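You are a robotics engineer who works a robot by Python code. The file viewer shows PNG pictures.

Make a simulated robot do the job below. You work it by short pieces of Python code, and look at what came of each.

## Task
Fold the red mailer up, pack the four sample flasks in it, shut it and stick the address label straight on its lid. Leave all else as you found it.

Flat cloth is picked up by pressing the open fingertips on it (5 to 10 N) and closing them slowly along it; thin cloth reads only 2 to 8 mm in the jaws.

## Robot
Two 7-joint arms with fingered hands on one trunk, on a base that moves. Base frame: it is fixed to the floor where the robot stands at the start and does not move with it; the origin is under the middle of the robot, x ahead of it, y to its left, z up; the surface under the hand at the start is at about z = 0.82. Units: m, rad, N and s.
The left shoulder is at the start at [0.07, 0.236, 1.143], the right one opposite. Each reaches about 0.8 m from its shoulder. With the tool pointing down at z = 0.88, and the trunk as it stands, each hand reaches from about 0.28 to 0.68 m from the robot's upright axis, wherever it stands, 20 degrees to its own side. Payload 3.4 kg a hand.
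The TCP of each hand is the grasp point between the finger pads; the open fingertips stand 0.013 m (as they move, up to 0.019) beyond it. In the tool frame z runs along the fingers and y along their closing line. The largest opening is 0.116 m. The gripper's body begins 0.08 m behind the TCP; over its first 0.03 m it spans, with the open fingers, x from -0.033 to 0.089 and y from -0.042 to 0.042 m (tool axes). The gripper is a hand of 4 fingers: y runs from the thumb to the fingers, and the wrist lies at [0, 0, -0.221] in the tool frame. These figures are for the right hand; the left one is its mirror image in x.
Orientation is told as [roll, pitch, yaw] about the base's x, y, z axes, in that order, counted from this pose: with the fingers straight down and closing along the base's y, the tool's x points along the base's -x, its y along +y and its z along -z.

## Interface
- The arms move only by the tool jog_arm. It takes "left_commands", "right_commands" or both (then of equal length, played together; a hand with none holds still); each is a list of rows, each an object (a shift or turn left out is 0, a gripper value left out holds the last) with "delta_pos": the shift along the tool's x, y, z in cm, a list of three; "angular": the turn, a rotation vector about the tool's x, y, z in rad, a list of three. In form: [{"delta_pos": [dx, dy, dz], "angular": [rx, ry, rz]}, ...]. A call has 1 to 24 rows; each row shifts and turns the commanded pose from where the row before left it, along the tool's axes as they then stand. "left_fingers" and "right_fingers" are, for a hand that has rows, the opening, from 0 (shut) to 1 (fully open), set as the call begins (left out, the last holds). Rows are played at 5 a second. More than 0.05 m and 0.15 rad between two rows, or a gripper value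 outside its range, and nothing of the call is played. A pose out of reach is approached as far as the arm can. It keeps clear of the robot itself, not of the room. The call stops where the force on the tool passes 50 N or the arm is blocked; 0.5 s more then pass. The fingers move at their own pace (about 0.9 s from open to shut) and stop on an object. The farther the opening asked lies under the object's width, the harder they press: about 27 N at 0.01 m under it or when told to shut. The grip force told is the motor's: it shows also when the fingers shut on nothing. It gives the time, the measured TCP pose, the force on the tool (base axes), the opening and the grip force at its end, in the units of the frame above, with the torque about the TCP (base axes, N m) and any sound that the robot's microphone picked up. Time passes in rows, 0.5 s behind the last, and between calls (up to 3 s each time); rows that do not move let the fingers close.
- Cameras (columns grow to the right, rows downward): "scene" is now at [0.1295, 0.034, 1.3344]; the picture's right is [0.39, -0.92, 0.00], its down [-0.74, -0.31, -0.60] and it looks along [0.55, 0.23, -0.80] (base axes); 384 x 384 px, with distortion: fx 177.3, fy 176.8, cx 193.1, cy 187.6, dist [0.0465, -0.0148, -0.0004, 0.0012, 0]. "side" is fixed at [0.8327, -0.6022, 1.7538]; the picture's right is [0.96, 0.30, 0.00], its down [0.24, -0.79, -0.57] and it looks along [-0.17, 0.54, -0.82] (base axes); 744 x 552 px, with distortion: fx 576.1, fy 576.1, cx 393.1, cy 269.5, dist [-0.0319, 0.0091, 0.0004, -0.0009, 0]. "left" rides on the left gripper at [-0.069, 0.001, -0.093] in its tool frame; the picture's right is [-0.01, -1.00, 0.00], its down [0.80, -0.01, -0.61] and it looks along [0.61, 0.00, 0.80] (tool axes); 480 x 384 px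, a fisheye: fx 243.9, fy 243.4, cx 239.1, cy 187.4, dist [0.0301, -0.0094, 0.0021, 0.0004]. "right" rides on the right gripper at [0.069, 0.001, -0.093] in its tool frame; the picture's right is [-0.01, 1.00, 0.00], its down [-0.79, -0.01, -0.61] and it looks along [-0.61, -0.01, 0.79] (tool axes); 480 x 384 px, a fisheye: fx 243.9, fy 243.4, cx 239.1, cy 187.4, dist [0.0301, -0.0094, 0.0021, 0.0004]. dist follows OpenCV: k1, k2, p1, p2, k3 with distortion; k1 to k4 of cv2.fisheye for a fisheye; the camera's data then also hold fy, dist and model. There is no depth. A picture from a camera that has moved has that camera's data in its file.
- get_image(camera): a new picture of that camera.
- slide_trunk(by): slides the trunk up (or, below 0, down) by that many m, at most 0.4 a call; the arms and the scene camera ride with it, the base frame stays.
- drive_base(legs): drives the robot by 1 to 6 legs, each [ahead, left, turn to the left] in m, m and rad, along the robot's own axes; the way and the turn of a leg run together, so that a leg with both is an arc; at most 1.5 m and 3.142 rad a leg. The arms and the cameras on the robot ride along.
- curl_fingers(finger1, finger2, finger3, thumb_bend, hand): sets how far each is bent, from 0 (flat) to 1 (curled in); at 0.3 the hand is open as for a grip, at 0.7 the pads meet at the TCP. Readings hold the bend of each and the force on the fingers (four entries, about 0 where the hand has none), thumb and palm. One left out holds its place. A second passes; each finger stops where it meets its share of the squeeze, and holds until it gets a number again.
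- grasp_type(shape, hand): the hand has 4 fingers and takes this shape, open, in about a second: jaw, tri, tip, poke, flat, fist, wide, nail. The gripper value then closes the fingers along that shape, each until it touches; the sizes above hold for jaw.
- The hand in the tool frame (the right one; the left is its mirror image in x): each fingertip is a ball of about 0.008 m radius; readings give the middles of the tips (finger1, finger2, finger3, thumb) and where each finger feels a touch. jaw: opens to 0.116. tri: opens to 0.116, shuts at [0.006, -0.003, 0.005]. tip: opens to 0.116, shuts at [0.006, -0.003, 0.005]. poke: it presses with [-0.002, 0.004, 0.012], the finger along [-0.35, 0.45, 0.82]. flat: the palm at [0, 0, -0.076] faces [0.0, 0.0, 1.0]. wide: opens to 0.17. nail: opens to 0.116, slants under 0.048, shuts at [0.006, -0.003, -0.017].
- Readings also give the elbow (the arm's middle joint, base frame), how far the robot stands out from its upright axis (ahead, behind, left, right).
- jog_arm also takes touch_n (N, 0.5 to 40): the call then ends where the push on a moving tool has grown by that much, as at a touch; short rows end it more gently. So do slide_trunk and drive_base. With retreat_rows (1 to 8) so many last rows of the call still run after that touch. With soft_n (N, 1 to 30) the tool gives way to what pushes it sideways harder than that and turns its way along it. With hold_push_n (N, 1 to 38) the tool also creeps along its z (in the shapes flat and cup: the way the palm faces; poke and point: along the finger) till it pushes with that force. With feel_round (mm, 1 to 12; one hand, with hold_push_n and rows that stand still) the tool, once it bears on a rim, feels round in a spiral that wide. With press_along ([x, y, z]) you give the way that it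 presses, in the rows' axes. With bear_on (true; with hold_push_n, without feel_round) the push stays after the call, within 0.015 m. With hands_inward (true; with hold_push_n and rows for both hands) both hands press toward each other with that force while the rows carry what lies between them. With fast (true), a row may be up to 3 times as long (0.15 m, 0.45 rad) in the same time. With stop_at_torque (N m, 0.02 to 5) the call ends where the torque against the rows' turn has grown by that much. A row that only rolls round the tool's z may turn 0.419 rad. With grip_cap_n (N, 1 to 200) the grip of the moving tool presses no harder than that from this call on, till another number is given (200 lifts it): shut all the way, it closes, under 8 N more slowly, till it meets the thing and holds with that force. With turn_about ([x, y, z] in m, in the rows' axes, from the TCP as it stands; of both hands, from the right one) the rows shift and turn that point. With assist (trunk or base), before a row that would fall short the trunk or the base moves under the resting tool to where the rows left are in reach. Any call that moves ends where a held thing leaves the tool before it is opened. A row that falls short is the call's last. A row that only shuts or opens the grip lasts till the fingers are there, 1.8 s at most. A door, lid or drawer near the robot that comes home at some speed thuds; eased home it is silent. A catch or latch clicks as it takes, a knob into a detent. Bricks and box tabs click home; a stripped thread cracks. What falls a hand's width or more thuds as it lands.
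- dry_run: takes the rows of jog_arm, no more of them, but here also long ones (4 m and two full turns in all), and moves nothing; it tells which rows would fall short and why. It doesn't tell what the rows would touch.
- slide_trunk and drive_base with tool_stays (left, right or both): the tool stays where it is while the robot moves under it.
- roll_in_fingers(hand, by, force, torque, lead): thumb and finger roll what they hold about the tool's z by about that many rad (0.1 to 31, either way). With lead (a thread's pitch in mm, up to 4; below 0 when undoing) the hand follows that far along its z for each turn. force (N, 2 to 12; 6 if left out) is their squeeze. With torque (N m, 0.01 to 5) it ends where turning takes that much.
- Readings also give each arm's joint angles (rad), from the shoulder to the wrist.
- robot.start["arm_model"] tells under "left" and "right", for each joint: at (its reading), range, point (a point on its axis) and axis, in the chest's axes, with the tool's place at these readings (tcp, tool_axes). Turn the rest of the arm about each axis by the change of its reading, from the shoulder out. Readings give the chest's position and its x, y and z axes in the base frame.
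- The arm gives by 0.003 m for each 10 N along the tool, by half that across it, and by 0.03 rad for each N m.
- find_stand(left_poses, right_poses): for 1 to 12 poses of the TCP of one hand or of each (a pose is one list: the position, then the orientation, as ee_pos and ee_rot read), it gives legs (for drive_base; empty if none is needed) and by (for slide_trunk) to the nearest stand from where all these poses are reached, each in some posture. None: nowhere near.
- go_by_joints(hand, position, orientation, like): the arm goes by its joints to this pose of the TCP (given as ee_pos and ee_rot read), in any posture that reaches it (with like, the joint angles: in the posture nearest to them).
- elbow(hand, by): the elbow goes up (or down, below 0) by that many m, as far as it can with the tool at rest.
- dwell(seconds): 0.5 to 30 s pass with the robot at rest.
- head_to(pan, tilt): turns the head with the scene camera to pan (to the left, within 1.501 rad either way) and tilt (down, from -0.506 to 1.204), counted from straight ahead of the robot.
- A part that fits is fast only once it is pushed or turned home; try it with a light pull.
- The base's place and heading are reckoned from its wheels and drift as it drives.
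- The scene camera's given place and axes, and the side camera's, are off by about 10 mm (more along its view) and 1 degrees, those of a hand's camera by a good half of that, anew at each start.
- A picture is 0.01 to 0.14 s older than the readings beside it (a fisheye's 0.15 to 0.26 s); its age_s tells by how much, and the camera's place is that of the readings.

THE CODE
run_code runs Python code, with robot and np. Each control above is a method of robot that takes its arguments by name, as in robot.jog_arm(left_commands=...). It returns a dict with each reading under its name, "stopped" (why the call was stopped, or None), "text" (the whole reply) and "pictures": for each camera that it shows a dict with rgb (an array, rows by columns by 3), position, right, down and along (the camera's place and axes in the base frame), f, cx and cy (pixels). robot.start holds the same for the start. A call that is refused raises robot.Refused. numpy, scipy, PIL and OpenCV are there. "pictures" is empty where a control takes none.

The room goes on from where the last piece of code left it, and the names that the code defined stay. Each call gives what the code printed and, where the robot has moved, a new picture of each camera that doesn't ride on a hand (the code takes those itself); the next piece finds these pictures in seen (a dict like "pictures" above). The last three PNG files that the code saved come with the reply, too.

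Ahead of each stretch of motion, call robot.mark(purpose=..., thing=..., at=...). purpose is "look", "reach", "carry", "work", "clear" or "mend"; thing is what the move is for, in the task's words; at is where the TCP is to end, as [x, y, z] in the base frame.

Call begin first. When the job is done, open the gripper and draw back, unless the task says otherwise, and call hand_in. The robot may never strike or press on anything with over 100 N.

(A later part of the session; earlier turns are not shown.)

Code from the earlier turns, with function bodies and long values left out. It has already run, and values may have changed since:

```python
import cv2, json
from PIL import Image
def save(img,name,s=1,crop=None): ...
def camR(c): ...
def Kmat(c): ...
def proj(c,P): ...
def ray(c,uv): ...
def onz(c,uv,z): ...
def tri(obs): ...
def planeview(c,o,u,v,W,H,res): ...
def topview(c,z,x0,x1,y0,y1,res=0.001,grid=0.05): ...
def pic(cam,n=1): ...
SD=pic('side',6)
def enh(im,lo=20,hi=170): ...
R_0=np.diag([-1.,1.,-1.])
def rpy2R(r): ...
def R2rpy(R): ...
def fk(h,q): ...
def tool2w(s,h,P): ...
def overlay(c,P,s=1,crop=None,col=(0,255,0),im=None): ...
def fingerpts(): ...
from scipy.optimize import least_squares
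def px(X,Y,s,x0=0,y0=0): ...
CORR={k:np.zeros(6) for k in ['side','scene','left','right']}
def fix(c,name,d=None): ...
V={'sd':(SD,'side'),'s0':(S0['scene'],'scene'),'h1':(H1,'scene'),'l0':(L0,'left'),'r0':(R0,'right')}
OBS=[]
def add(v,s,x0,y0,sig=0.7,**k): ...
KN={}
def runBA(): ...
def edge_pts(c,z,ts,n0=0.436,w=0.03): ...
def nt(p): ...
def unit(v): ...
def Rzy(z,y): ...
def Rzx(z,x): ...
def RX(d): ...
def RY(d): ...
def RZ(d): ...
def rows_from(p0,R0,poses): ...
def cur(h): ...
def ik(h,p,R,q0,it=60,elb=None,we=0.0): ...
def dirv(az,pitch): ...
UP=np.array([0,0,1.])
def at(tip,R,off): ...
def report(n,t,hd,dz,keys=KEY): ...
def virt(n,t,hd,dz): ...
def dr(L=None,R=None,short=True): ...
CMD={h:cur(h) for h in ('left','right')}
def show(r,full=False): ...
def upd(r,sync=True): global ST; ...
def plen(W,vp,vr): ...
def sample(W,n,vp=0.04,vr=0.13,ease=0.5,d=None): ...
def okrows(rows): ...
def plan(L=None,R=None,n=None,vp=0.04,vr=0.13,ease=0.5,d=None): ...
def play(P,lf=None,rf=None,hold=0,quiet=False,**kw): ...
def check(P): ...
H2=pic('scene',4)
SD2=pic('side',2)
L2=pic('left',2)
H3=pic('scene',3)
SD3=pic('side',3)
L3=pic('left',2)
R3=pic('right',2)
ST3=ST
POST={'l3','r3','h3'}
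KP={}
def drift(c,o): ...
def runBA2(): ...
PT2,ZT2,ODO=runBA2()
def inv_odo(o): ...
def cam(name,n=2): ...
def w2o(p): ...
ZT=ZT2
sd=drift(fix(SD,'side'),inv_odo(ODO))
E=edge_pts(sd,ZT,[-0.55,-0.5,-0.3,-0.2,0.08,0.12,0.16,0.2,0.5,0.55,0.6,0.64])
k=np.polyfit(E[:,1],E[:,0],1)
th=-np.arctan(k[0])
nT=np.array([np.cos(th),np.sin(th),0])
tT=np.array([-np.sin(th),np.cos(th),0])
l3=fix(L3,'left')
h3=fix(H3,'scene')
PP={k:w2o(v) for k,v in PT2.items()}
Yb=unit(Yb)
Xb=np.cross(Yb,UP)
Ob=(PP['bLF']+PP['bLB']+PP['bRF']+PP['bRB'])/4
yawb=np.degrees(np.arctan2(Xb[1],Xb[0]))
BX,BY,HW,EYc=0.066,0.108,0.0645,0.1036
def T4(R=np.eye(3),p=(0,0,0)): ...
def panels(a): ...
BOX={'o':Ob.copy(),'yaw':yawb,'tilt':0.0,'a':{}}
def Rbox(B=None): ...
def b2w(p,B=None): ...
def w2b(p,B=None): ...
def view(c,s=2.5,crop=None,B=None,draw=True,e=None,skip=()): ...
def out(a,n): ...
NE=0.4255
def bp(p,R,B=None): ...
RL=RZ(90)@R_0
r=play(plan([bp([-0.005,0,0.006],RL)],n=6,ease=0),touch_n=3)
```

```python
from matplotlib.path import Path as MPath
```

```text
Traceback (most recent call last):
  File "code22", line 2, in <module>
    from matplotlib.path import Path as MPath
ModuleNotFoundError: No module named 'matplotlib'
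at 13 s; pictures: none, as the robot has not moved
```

```python
FLK={'A':onz(sd,[px(x,y,11,360,45) for x,y in [(112,247),(208,176),(392,268),(410,325),(385,355),(305,335)]],ZT+0.018),
    'D':onz(sd,[px(x,y,11,360,45) for x,y in [(797,342),(1015,262),(1088,345),(872,420)]],ZT+0.018),
    'B':onz(sd,[px(x,y,4,300,40) for x,y in [(461,885),(570,858),(598,905),(486,937)]],ZT+0.018),
    'P':np.array([PP[k] for k in('pFL','pBL','pBR','pFR')])}
def dense(P,n=12): return np.concatenate([np.linspace(P[i],P[(i+1)%len(P)],n) for i in range(len(P))])
def clear2d(B):
    Q=np.concatenate([dense(b2w(P,B)) for P,T in panels(B['a']).values()])[:,:2]
    return {k:round(float(np.min(np.linalg.norm(Q[:,None]-dense(v)[None,:,:2],axis=2))),3) for k,v in FLK.items()}, round(float((Q@nT[:2]).max()),3)
grip=(w2b(CMD['left'][0]),Rbox().T@CMD['left'][1])
OW=(NE+0.038)*nT+0.256*tT+[0,0,ZT]; yw=np.degrees(th)
mid={'o':BOX['o']*0.6+OW*0.4-0.012*tT,'yaw':BOX['yaw']*0.65+yw*0.35,'a':{}}; end={'o':OW,'yaw':yw,'a':{}}
P=plan([bp(*grip,mid),bp(*grip,end)],n=14)
for p,R in P['left'][::2]+P['left'][-1:]:
    Rb=R@grip[1].T; print(clear2d({'o':p-Rb@grip[0],'yaw':np.degrees(np.arctan2(Rb[1,0],Rb[0,0])),'a':{}}))
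check(P)
```

```text
({'A': 0.028, 'D': 0.02, 'B': 0.073, 'P': 0.094}, 0.888)
({'A': 0.031, 'D': 0.033, 'B': 0.075, 'P': 0.074}, 0.876)
({'A': 0.033, 'D': 0.05, 'B': 0.077, 'P': 0.035}, 0.86)
({'A': 0.031, 'D': 0.066, 'B': 0.083, 'P': 0.027}, 0.843)
({'A': 0.03, 'D': 0.083, 'B': 0.097, 'P': 0.027}, 0.823)
({'A': 0.031, 'D': 0.099, 'B': 0.123, 'P': 0.029}, 0.803)
({'A': 0.033, 'D': 0.111, 'B': 0.122, 'P': 0.032}, 0.787)
({'A': 0.033, 'D': 0.116, 'B': 0.118, 'P': 0.032}, 0.781)
14 rows: every row is in reach
at 13 s; pictures: scene, side
```

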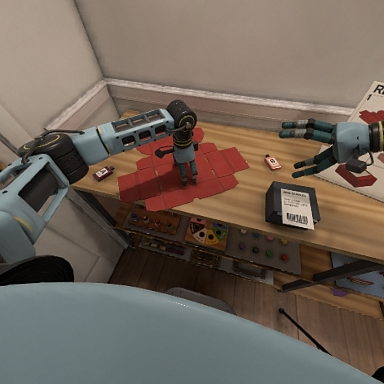

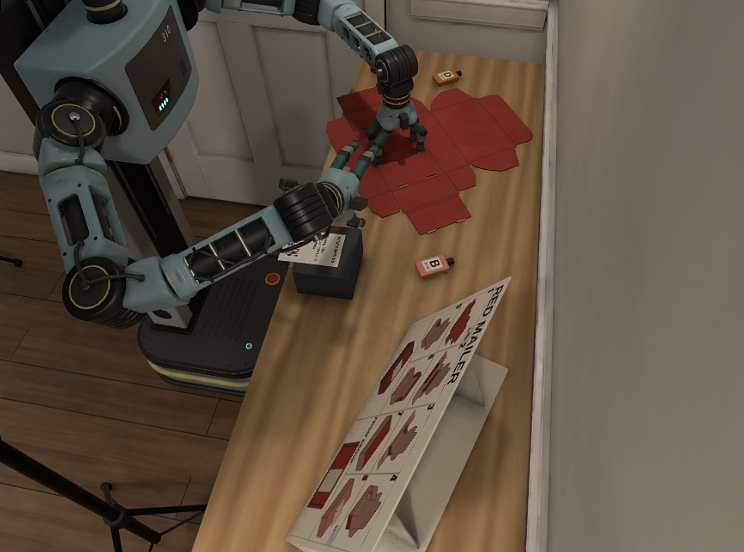

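```python
robot.mark(purpose='carry',thing='red mailer blank',at=list(P['left'][-1][0]))
P2={'left':[CMD['left']]+P['left']}
r=play(P2,hold_push_n=5)
BOX.update(o=OW.copy(),yaw=yw)
def snap(n=2):
    global CS
    CS={k:cam(k,n) for k in('side','scene','left','right')}; return CS
snap()
SC=(270,60,520,270)
out(view(CS['left']),'a.png'); out(view(CS['side'],5,SC,e=(0,150)),'b.png'); out(view(CS['right']),'c.png')
print(w2b(tool2w(r,'left',r['left_fingertips'])).round(4))
```

```text
t: 17.1
left_ee_pos: [0.4261, 0.3106, 0.8338]
left_ee_rot: [-0.015, -0.003, 1.695]
left_wrist_force: [1.8, 0.9, 5.1]
left_finger_gap: 0.087
left_grasp_force: 3.5
left_finger forces: [0.0, 0.0, 1.2, 0.0, 3.8, 0.1]
left_touch: [-, -, [0.0199, -0.0564, 0.012], [-0.0174, -0.0563, 0.0118]]
left_joint angles: [1.143, 0.768, -1.381, 1.998, -1.911, 1.59, 1.196]
left_elbow: [0.2532, 0.5628, 1.0601]
right_ee_pos: [0.5624, 0.0472, 1.019]
right_ee_rot: [0.965, -0.001, -0.058]
right_wrist_force: [-0.2, -0.6, 0.0]
right_finger_gap: 0.1158
right_grasp_force: 0.0
right_finger forces: [0.0, 0.1, 0.0, 0.0, 0.0, 0.0]
right_joint angles: [0.977, 1.019, -0.808, 1.738, 2.019, -1.18, -0.873]
right_elbow: [0.3026, -0.3008, 1.0675]
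left joints allow a turn about the tool's z of: [4.189, -2.094]
left off plan mm [ 1.2  0.6 -2.1] deg 1.0
[[-0.0547  0.0195  0.0071]
 [-0.0534 -0.0178  0.0072]
 [ 0.0489 -0.0176  0.0073]
 [ 0.0494  0.0204  0.008 ]]
at 17 s; pictures: scene, side, a.png, b.png, c.png
```

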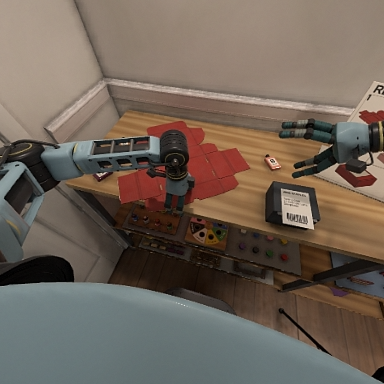

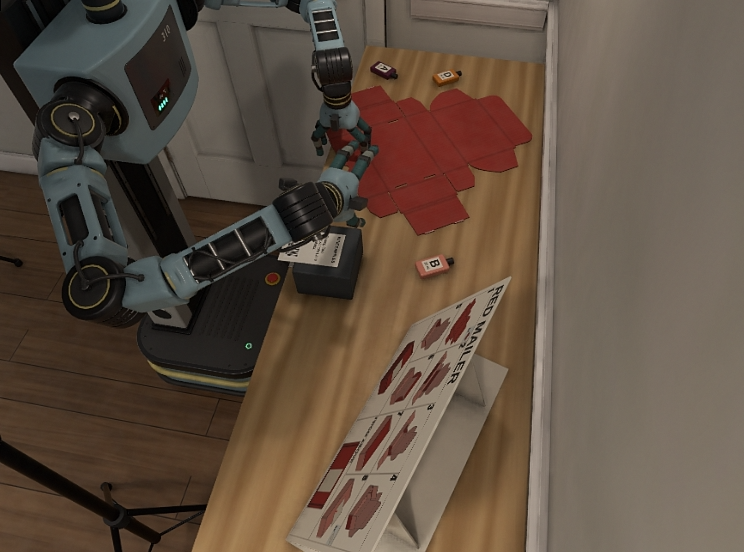

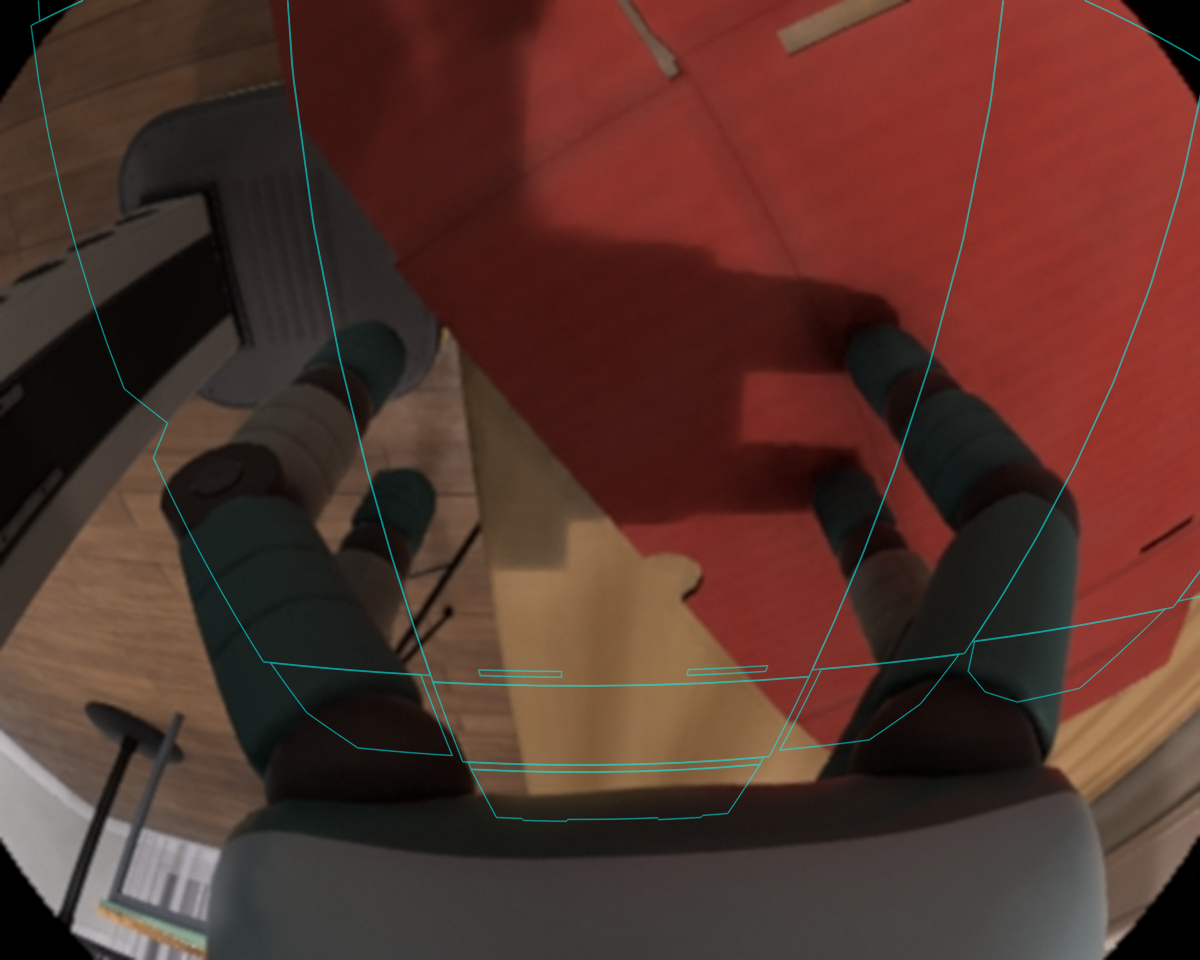

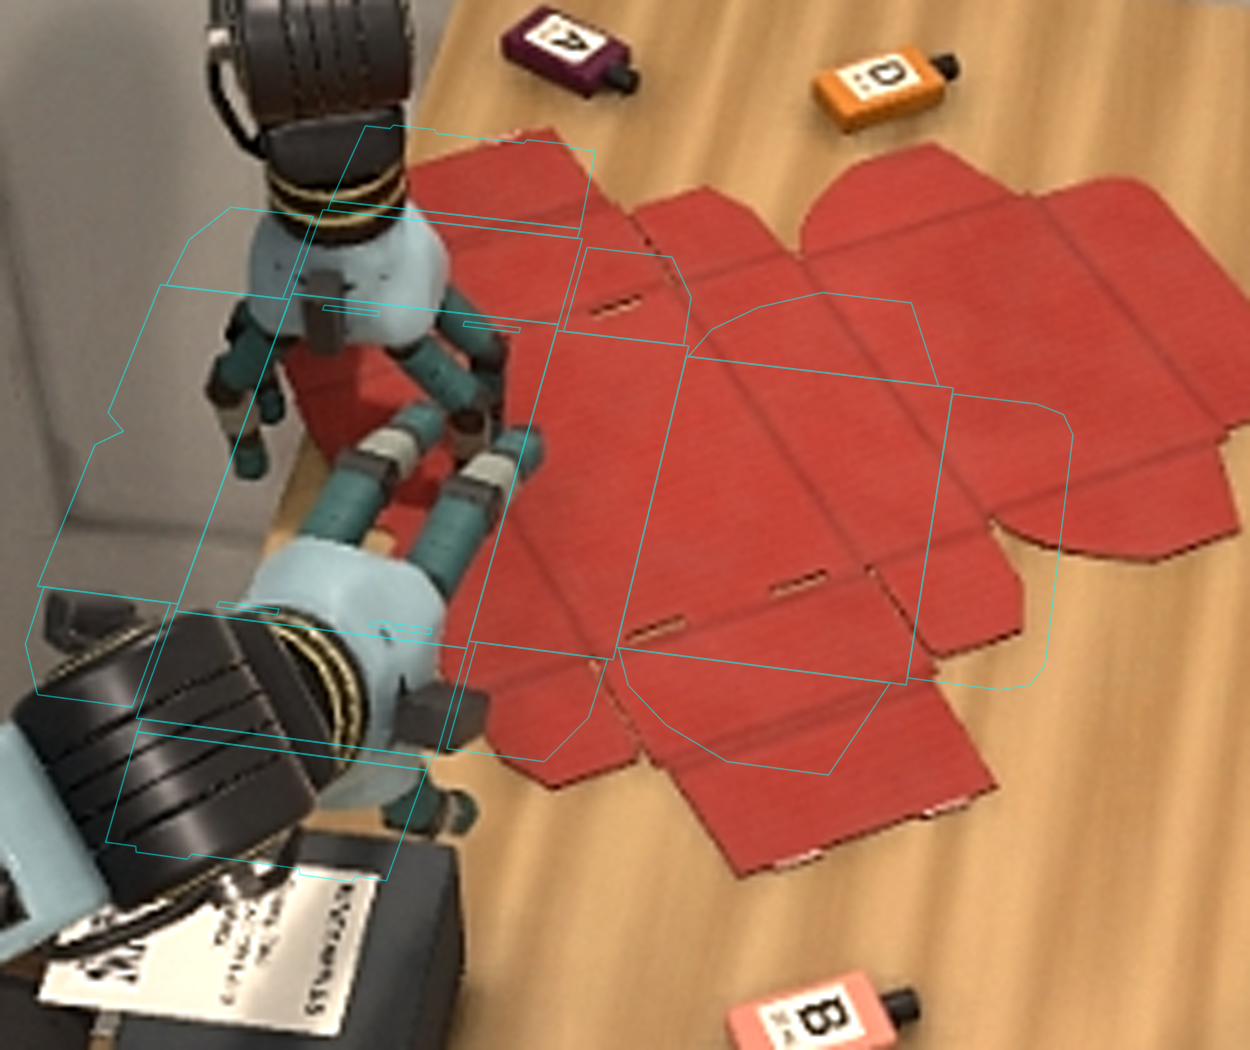

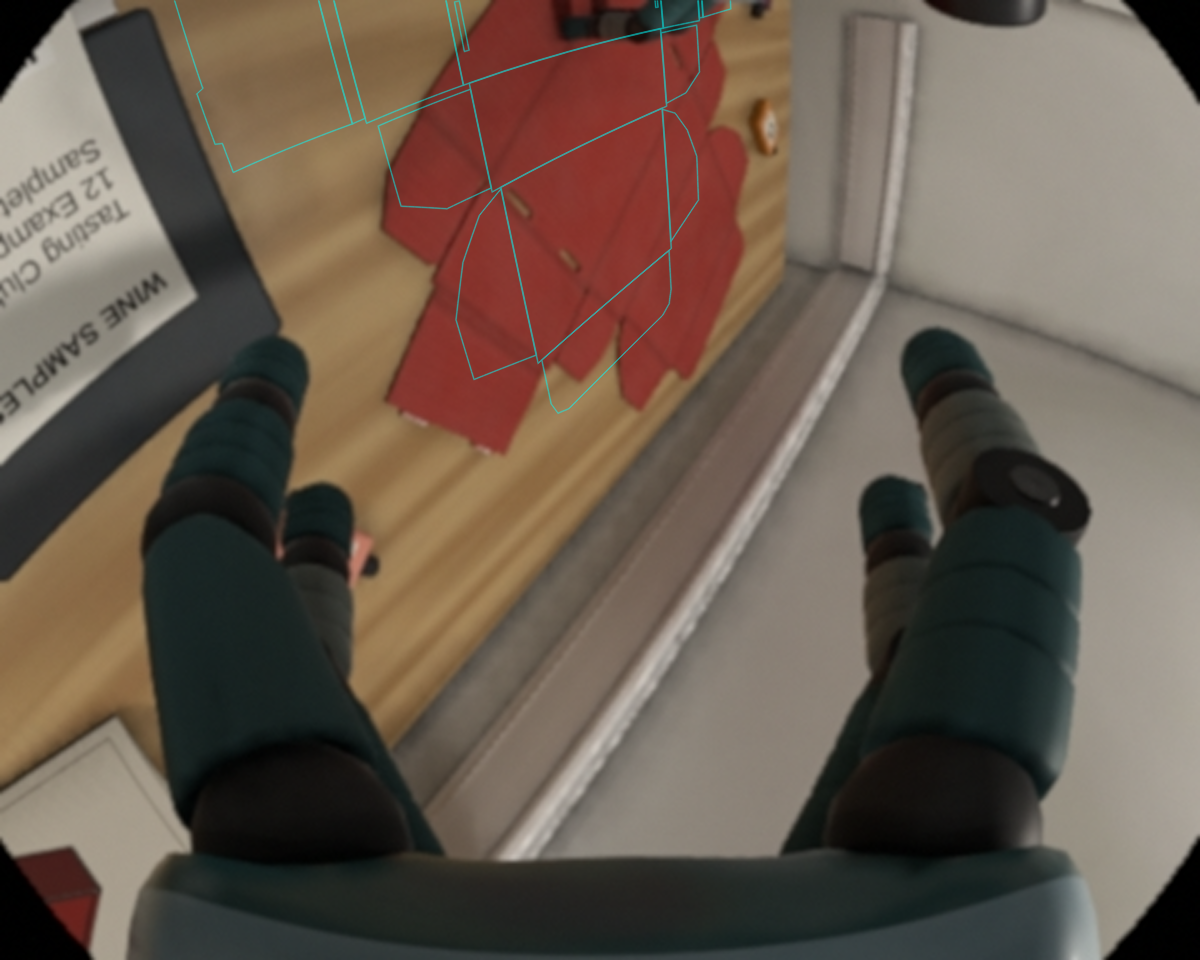

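```python
from scipy.optimize import minimize
def classes(c):
    a=c['rgb'].astype(float)+1; r_,g_,b_=a[...,0],a[...,1],a[...,2]
    red=(g_/r_<0.47)&(r_>35)&(np.abs(g_-b_)/r_<0.12)
    tab=(g_/r_>0.62)&(g_/r_<0.86)&(b_/g_<0.78)&(r_>60)
    wall=(g_/r_>0.82)&(g_/r_<0.97)&(b_/g_>0.8)&(b_/g_<0.98)&(r_>70)
    return red,tab|wall
def sil(c,B,ss=2):
    H,W=c['rgb'].shape[:2]; m=np.zeros((H*ss,W*ss),np.uint8); PN=panels(B['a'])
    for n,(P,T) in PN.items():
        if n.startswith('slot'): continue
        Q=b2w(dense(P,5),B); uv=proj(c,Q)
        if np.all(np.isfinite(uv)) and (((Q-c['position'])@c['along'])>-0.02).all(): cv2.fillPoly(m,[(((uv+0.5)*ss-0.5)*16).astype(np.int32)],255,cv2.LINE_8,4)
    return cv2.resize(m,(W,H),interpolation=cv2.INTER_AREA)/255.
def fitbox(keys,cams=('side','left','right'),B=None,step=None,verbose=True):
    B=B or BOX; CL={k:classes(CS[k]) for k in cams}; wt={'side':4,'scene':4,'left':0.5,'right':0.5}
    def mk(x):
        b={'o':B['o'].copy(),'yaw':B['yaw'],'tilt':B.get('tilt',0),'a':dict(B['a'])}
        for k,v in zip(keys,x):
            if k=='x': b['o']=b['o']+nT*v*0.001
            elif k=='y': b['o']=b['o']+tT*v*0.001
            elif k=='z': b['o']=b['o']+UP*v*0.001
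            elif k=='yaw': b['yaw']+=v*0.4
            elif k=='tilt': b['tilt']+=v*0.4
            else: b['a'][k]=b['a'].get(k,0)+v
        return b
    def cost(x):
        b=mk(x); s=0
        for k in cams:
            m=sil(CS[k],b); red,bg=CL[k]; s+=wt[k]*((1-m)[red].sum()+m[bg].sum())
        return s
    x=np.zeros(len(keys)); best=cost(x)
    for st_ in (step or (6,3,1.5,0.7,0.35)):
        imp=True
        while imp:
            imp=False
            for i in range(len(keys)):
                for sg in(1,-1):
                    while True:
                        y=x.copy(); y[i]+=sg*st_; c_=cost(y)
                        if c_<best-1e-6: x,best,imp=y,c_,True
                        else: break
    b=mk(x); B.update(b)
    if verbose: print('box n,t',nt(b['o']),'z %.4f'%b['o'][2],'yaw rel %.1f'%(b['yaw']-yw),'tilt %.1f'%b['tilt'],{k:round(v,1) for k,v in b['a'].items()})
BOX.update(o=Ob.copy(),yaw=yawb)
import time; t0=time.time(); fitbox(['x','y','yaw']); print(time.time()-t0)
out(view(CS['side'],5,(270,60,550,270),e=(0,150)),'b.png')
robot.mark(purpose='mend',thing='red mailer blank',at=list(b2w([0.010,0,0.015])))
p0,R0_=CMD['left']
r=play(plan([(p0+[0.012,0.004,0.018],R0_),bp([0.010,0,0.024],RL)],vp=0.025),lf=1.0,quiet=True)
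r=play(plan([bp([0.010,0,0.008],RL)],n=5,ease=0),touch_n=4)
print(w2b(tool2w(r,'left',r['left_fingertips'])).round(4))
```

```text
box n,t [0.5815 0.2761] z 0.8221 yaw rel 33.9 tilt 0.0 {}
1.8426463603973389
STOPPED: stopped in row 5 (left hand): the force on the tool changed by as much as was asked; the commanded pose now lies on the row's line, as far along as the tool got
t: 20.5
left_ee_pos: [0.5513, 0.3496, 0.8353]
left_ee_rot: [0.009, -0.002, 2.282]
left_wrist_force: [-0.1, 0.0, 1.4]
left_finger_gap: 0.116
left_grasp_force: 0.1
left_finger forces: [0.1, 0.3, 0.8, 0.1, 0.8, 0.0]
left_touch: [-, -, [0.0192, -0.0672, 0.011], [-0.0192, -0.0667, 0.0119]]
left_joint angles: [1.211, 0.546, -1.302, 1.375, -1.88, 1.587, 1.374]
left_elbow: [0.2941, 0.5119, 1.0645]
right_ee_pos: [0.5625, 0.0471, 1.019]
right_ee_rot: [0.965, -0.001, -0.058]
right_wrist_force: [0.4, 0.3, 0.1]
right_finger_gap: 0.1158
right_grasp_force: 0.1
right_finger forces: [0.1, 0.0, 0.1, 0.1, 0.0, 0.0]
right_joint angles: [0.977, 1.021, -0.808, 1.74, 2.019, -1.18, -0.871]
right_elbow: [0.3052, -0.3022, 1.0708]
left joints allow a turn about the tool's z of: [4.363, -1.92]
stopped in row 5 (left hand): the force on the tool changed by as much as was asked; the commanded pose now lies on the row's line, as far along as the tool got
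left off plan mm [-0.2 -1.1  5.2] deg 0.5
[[-0.0564  0.0181  0.0085]
 [-0.0561 -0.0199  0.0086]
 [ 0.0748 -0.0193  0.0086]
 [ 0.0762  0.0184  0.0088]]
at 20 s; pictures: scene, side, b.png
```

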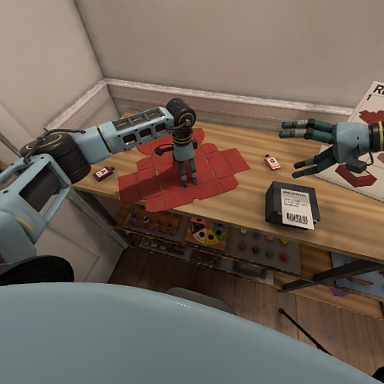

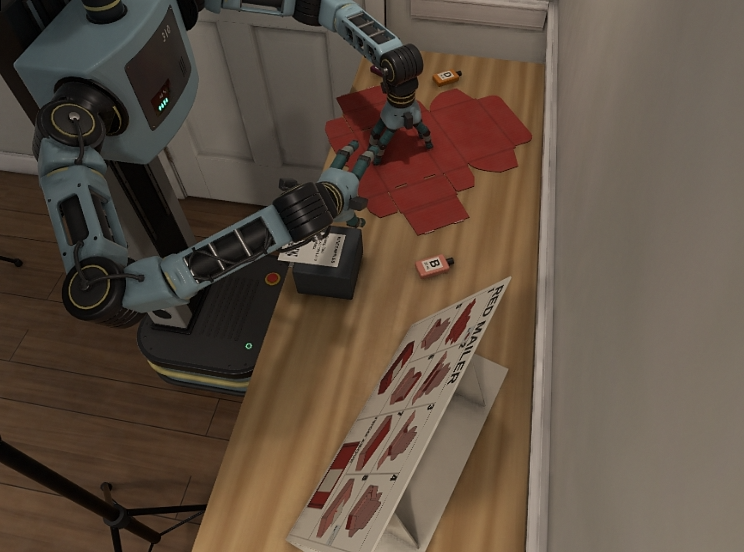

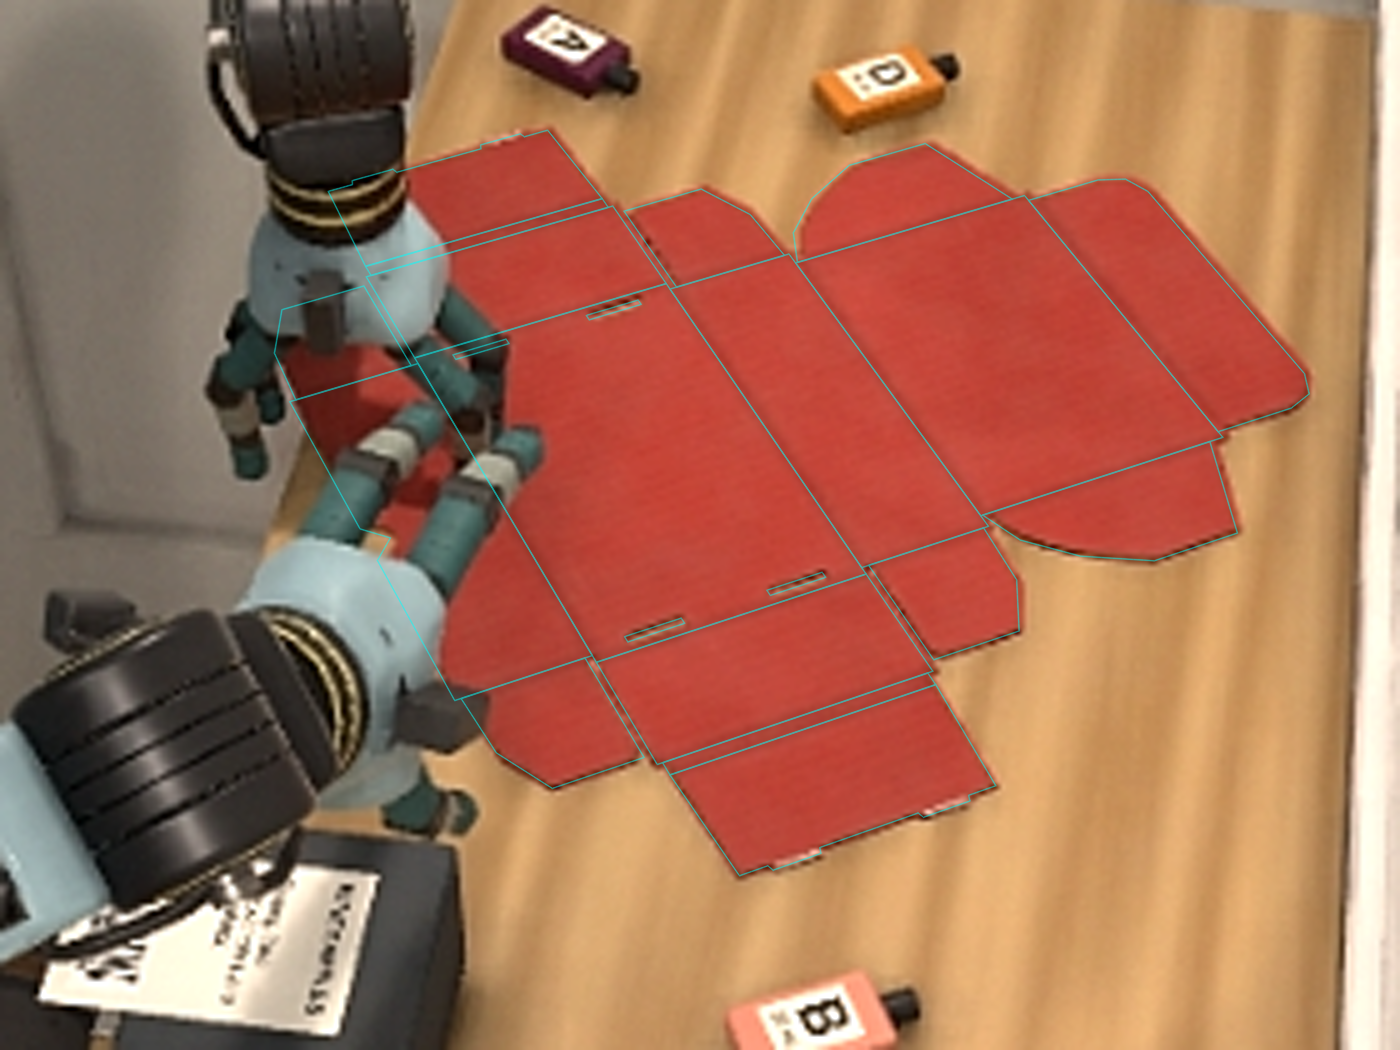

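```python
grip=(w2b(CMD['left'][0]),Rbox().T@CMD['left'][1])
mid={'o':BOX['o']*0.7+OW*0.3-0.010*tT,'yaw':BOX['yaw']*0.75+yw*0.25,'a':{}}
P=plan([bp(*grip,mid)],n=5); P['left']=[CMD['left']]*2+P['left']
robot.mark(purpose='carry',thing='red mailer blank',at=list(bp(*grip,end)[0]))
r=play(P,hold_push_n=6)
BOX.update(o=mid['o'],yaw=mid['yaw']); print('expected',nt(BOX['o']),BOX['yaw']-yw)
snap(1); fitbox(['x','y','yaw'])
out(view(CS['side'],5,(270,60,550,270),e=(0,150)),'b.png')
```

```text
t: 22.5
left_ee_pos: [0.5204, 0.3292, 0.8352]
left_ee_rot: [0.005, -0.007, 2.138]
left_wrist_force: [2.2, 1.9, 4.9]
left_finger_gap: 0.1152
left_grasp_force: 0.0
left_finger forces: [0.2, 1.8, 2.4, 0.0, 2.0, 0.0]
left_touch: [-, [0.0191, 0.0664, 0.0113], [0.0182, -0.0681, 0.0109], [-0.018, -0.0665, 0.0102]]
left_joint angles: [1.189, 0.588, -1.321, 1.545, -1.887, 1.597, 1.36]
left_elbow: [0.2866, 0.5237, 1.0594]
right_ee_pos: [0.5623, 0.0471, 1.0191]
right_ee_rot: [0.965, -0.001, -0.058]
right_wrist_force: [-0.2, 0.2, -0.8]
right_finger_gap: 0.1158
right_grasp_force: 0.0
right_finger forces: [0.0, 0.0, 0.0, 0.0, 0.0, 0.1]
right_joint angles: [0.977, 1.021, -0.808, 1.74, 2.019, -1.18, -0.871]
right_elbow: [0.303, -0.3024, 1.0703]
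left joints allow a turn about the tool's z of: [4.363, -1.745]
left off plan mm [ 1.6  0.9 -0.1] deg 0.4
expected [0.5461 0.26  ] 25.451666905274244
box n,t [0.5674 0.2697] z 0.8221 yaw rel 30.9 tilt 0.0 {}
at 23 s; pictures: scene, side, b.png
```

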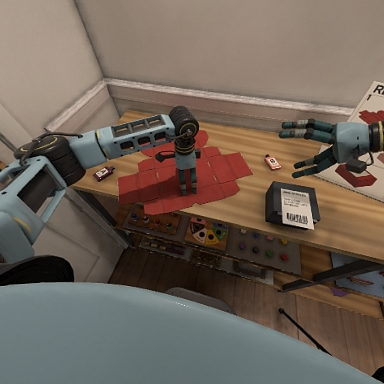

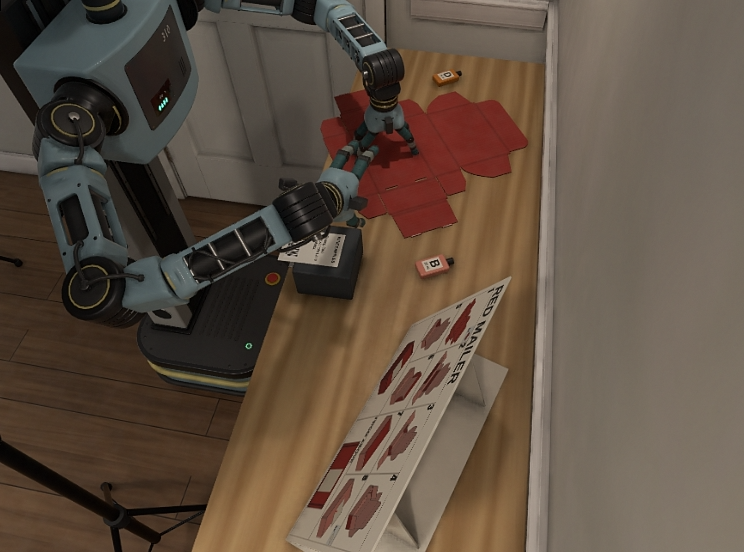

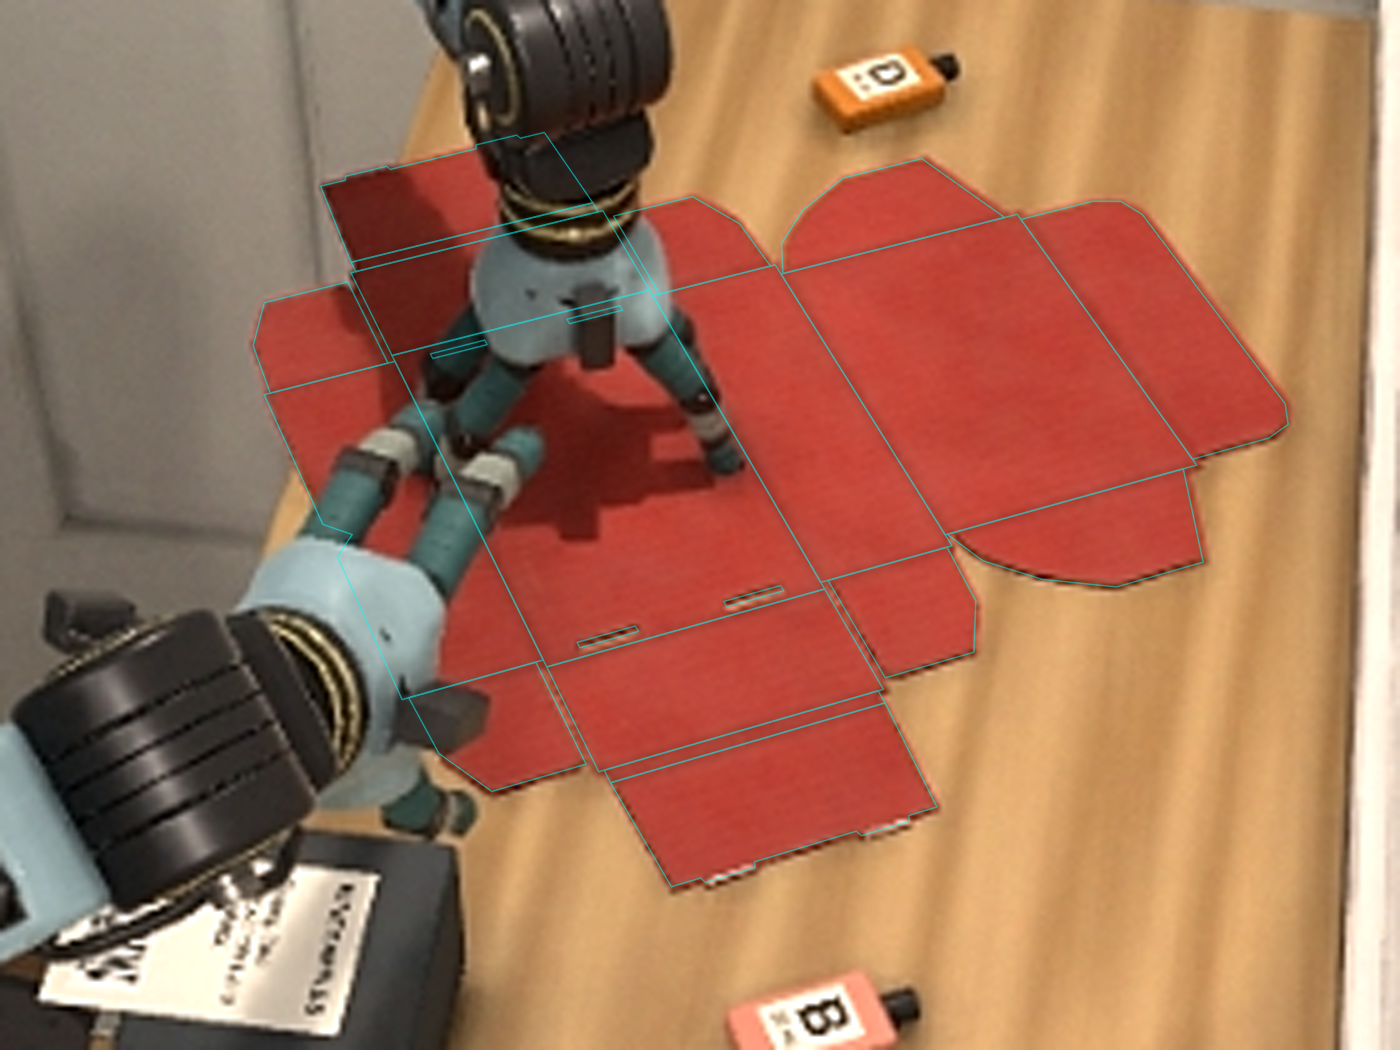

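```python
robot.mark(purpose='mend',thing='red mailer blank',at=list(b2w([0.025,0,0.012])))
p0,R0_=CMD['left']
r=play(plan([(p0+[0.003,0.002,0.007],R0_),bp([0.025,0,0.018],RL)],vp=0.015),quiet=True)
r=upd(robot.curl_fingers(finger1=0.18,finger2=0.18,finger3=0.18,thumb_bend=0.18,hand='left'),False)
print(r['left_fingertips'],r['left_bend'],r['left_finger_gap'])
print(w2b(tool2w(r,'left',r['left_fingertips'])).round(4))
c=cam('right',2); save(c['rgb'],'a.png',2.5)
c=cam('side',2); save(enh(c['rgb'],0,150),'b.png',8,(330,90,450,200))
```

```text
[[-0.019, 0.0771, -0.001], [0.0182, 0.0767, -0.0013], [0.0191, -0.0769, 0.0004], [-0.0183, -0.0771, 0.0009]] [0.18, 0.18, 0.18, 0.17] 0.1392
[[-0.053   0.0202  0.0166]
 [-0.053  -0.017   0.0168]
 [ 0.1006 -0.0194  0.0142]
 [ 0.1011  0.018   0.0138]]
at 25 s; pictures: scene, side, a.png, b.png
```

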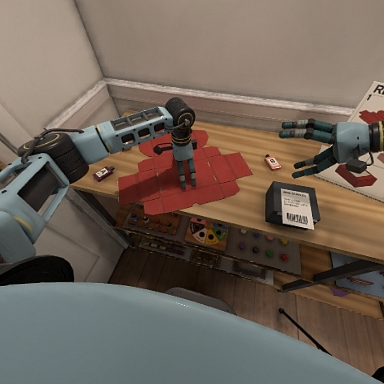

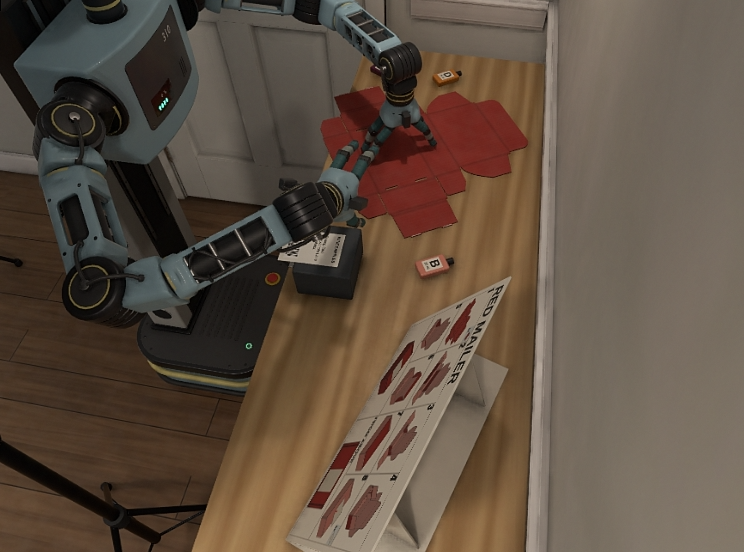

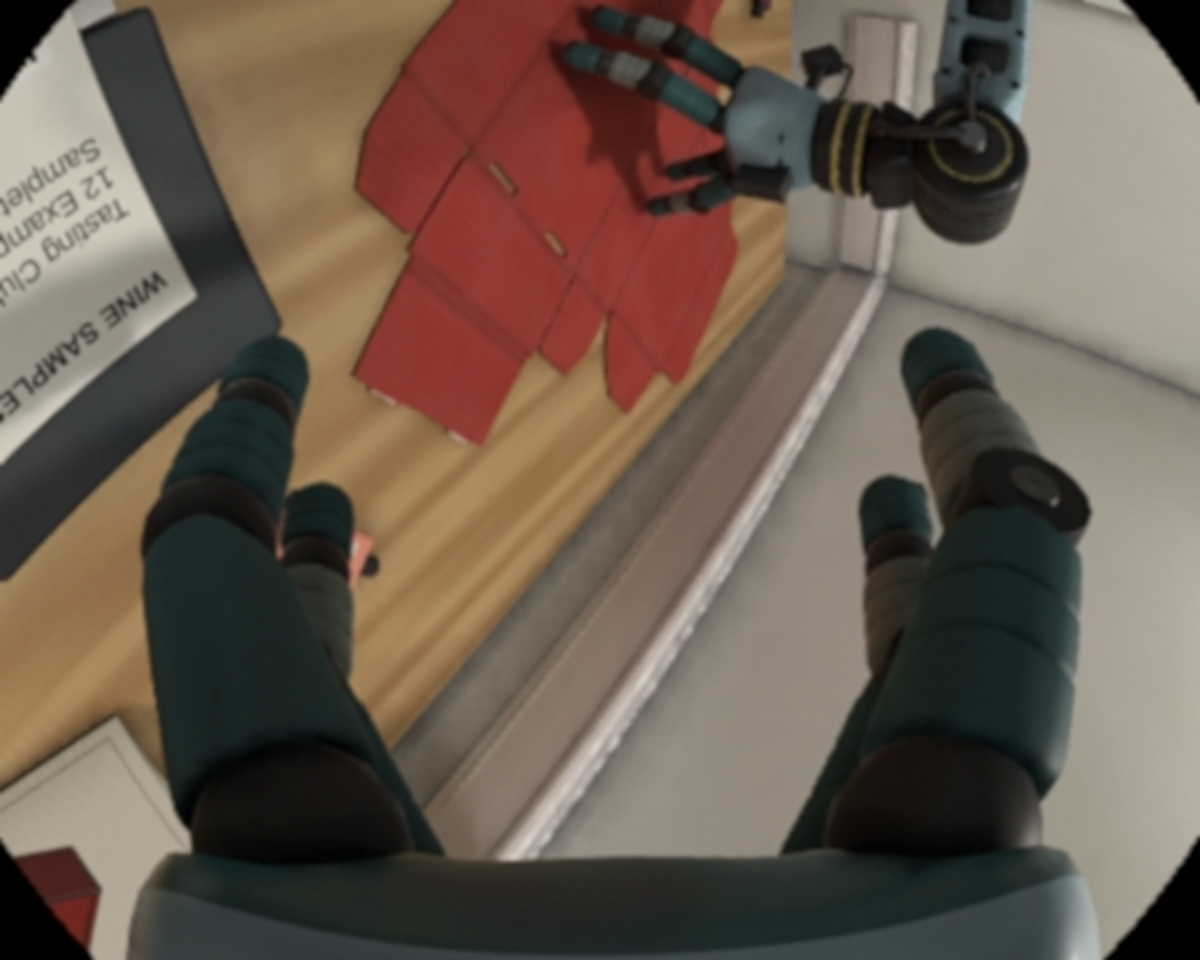

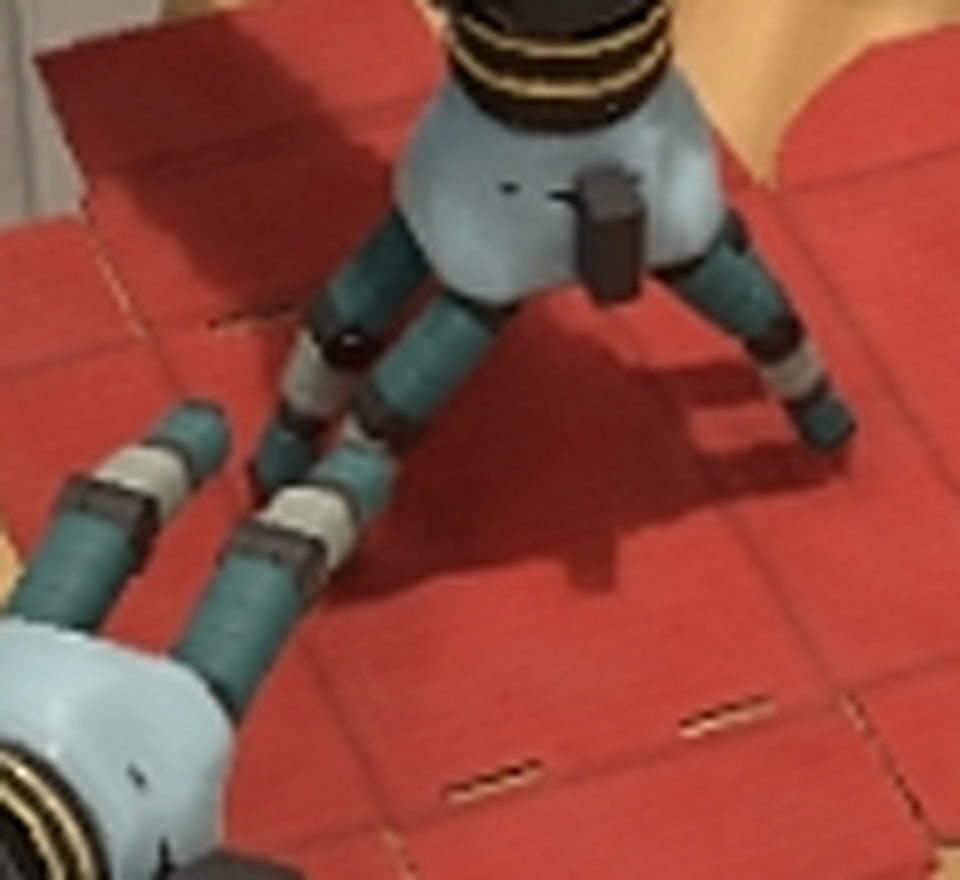

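```python
robot.mark(purpose='reach',thing='red mailer blank',at=list(b2w([0.023,0,0.009])))
r=play(plan([bp([0.0235,0,0.004],RY(-0.8)@RL)],n=4,ease=0),touch_n=4,quiet=True); print(r['left_finger forces'],r['stopped'])
grip=(w2b(CMD['left'][0]),Rbox().T@CMD['left'][1])
m1={'o':0.545*nT+0.256*tT+[0,0,ZT],'yaw':yw+21,'a':{}}
mid={'o':0.505*nT+0.256*tT+[0,0,ZT],'yaw':yw+2,'a':{}}
print(clear2d(m1),clear2d(mid))
P=plan([bp(*grip,m1),bp(*grip,mid)],n=10); P['left']=[CMD['left']]+P['left']
robot.mark(purpose='carry',thing='red mailer blank',at=list(bp(*grip,end)[0]))
r=play(P,hold_push_n=5)
BOX.update(o=mid['o'],yaw=mid['yaw']); print('expected',nt(BOX['o']),BOX['yaw']-yw)
snap(1); fitbox(['x','y','yaw'])
out(view(CS['side'],5,(270,60,550,270),e=(0,150)),'b.png')
print(w2b(tool2w(r,'left',r['left_fingertips'])).round(4))
```

```text
[0.9, 0.8, 0.6, 0.0, 0.2, 0.0] stopped in row 4 (left hand): the force on the tool changed by as much as was asked; the commanded pose now lies on the row's line, as far along as the tool got
({'A': 0.03, 'D': 0.061, 'B': 0.072, 'P': 0.031}, 0.867) ({'A': 0.028, 'D': 0.087, 'B': 0.113, 'P': 0.031}, 0.824)
t: 28.9
left_ee_pos: [0.4925, 0.3176, 0.8307]
left_ee_rot: [-0.004, -0.001, 1.726]
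left_wrist_force: [1.5, -1.5, 7.9]
left_finger_gap: 0.1366
left_grasp_force: 3.6
left_finger forces: [3.2, 1.2, 0.0, 0.0, 3.2, 0.0]
left_touch: [[-0.0195, 0.0759, 0.0075], [0.0189, 0.0755, 0.0075], -, [-0.0194, -0.0763, 0.0069]]
left_joint angles: [1.18, 0.641, -1.36, 1.688, -1.887, 1.573, 1.047]
left_elbow: [0.2762, 0.5369, 1.0577]
right_ee_pos: [0.5613, 0.0454, 1.019]
right_ee_rot: [0.968, 0.001, -0.056]
right_wrist_force: [0.3, 0.1, -0.8]
right_finger_gap: 0.1158
right_grasp_force: 0.1
right_finger forces: [0.0, 0.0, 0.0, 0.0, 0.1, 0.0]
right_joint angles: [0.977, 1.021, -0.808, 1.74, 2.019, -1.18, -0.873]
right_elbow: [0.3027, -0.3003, 1.0695]
left joints allow a turn about the tool's z of: [4.014, -2.269]
left off plan mm [ 0.5 -1.2  1.1] deg 0.3
expected [0.505 0.256] 2.0
box n,t [0.5455 0.2616] z 0.8221 yaw rel 24.4 tilt 0.0 {}
[[-0.0818  0.0489  0.0084]
 [-0.0959  0.0136  0.0084]
 [ 0.0479 -0.0461  0.013 ]
 [ 0.0587 -0.0091  0.0075]]
at 29 s; pictures: scene, side, b.png
```

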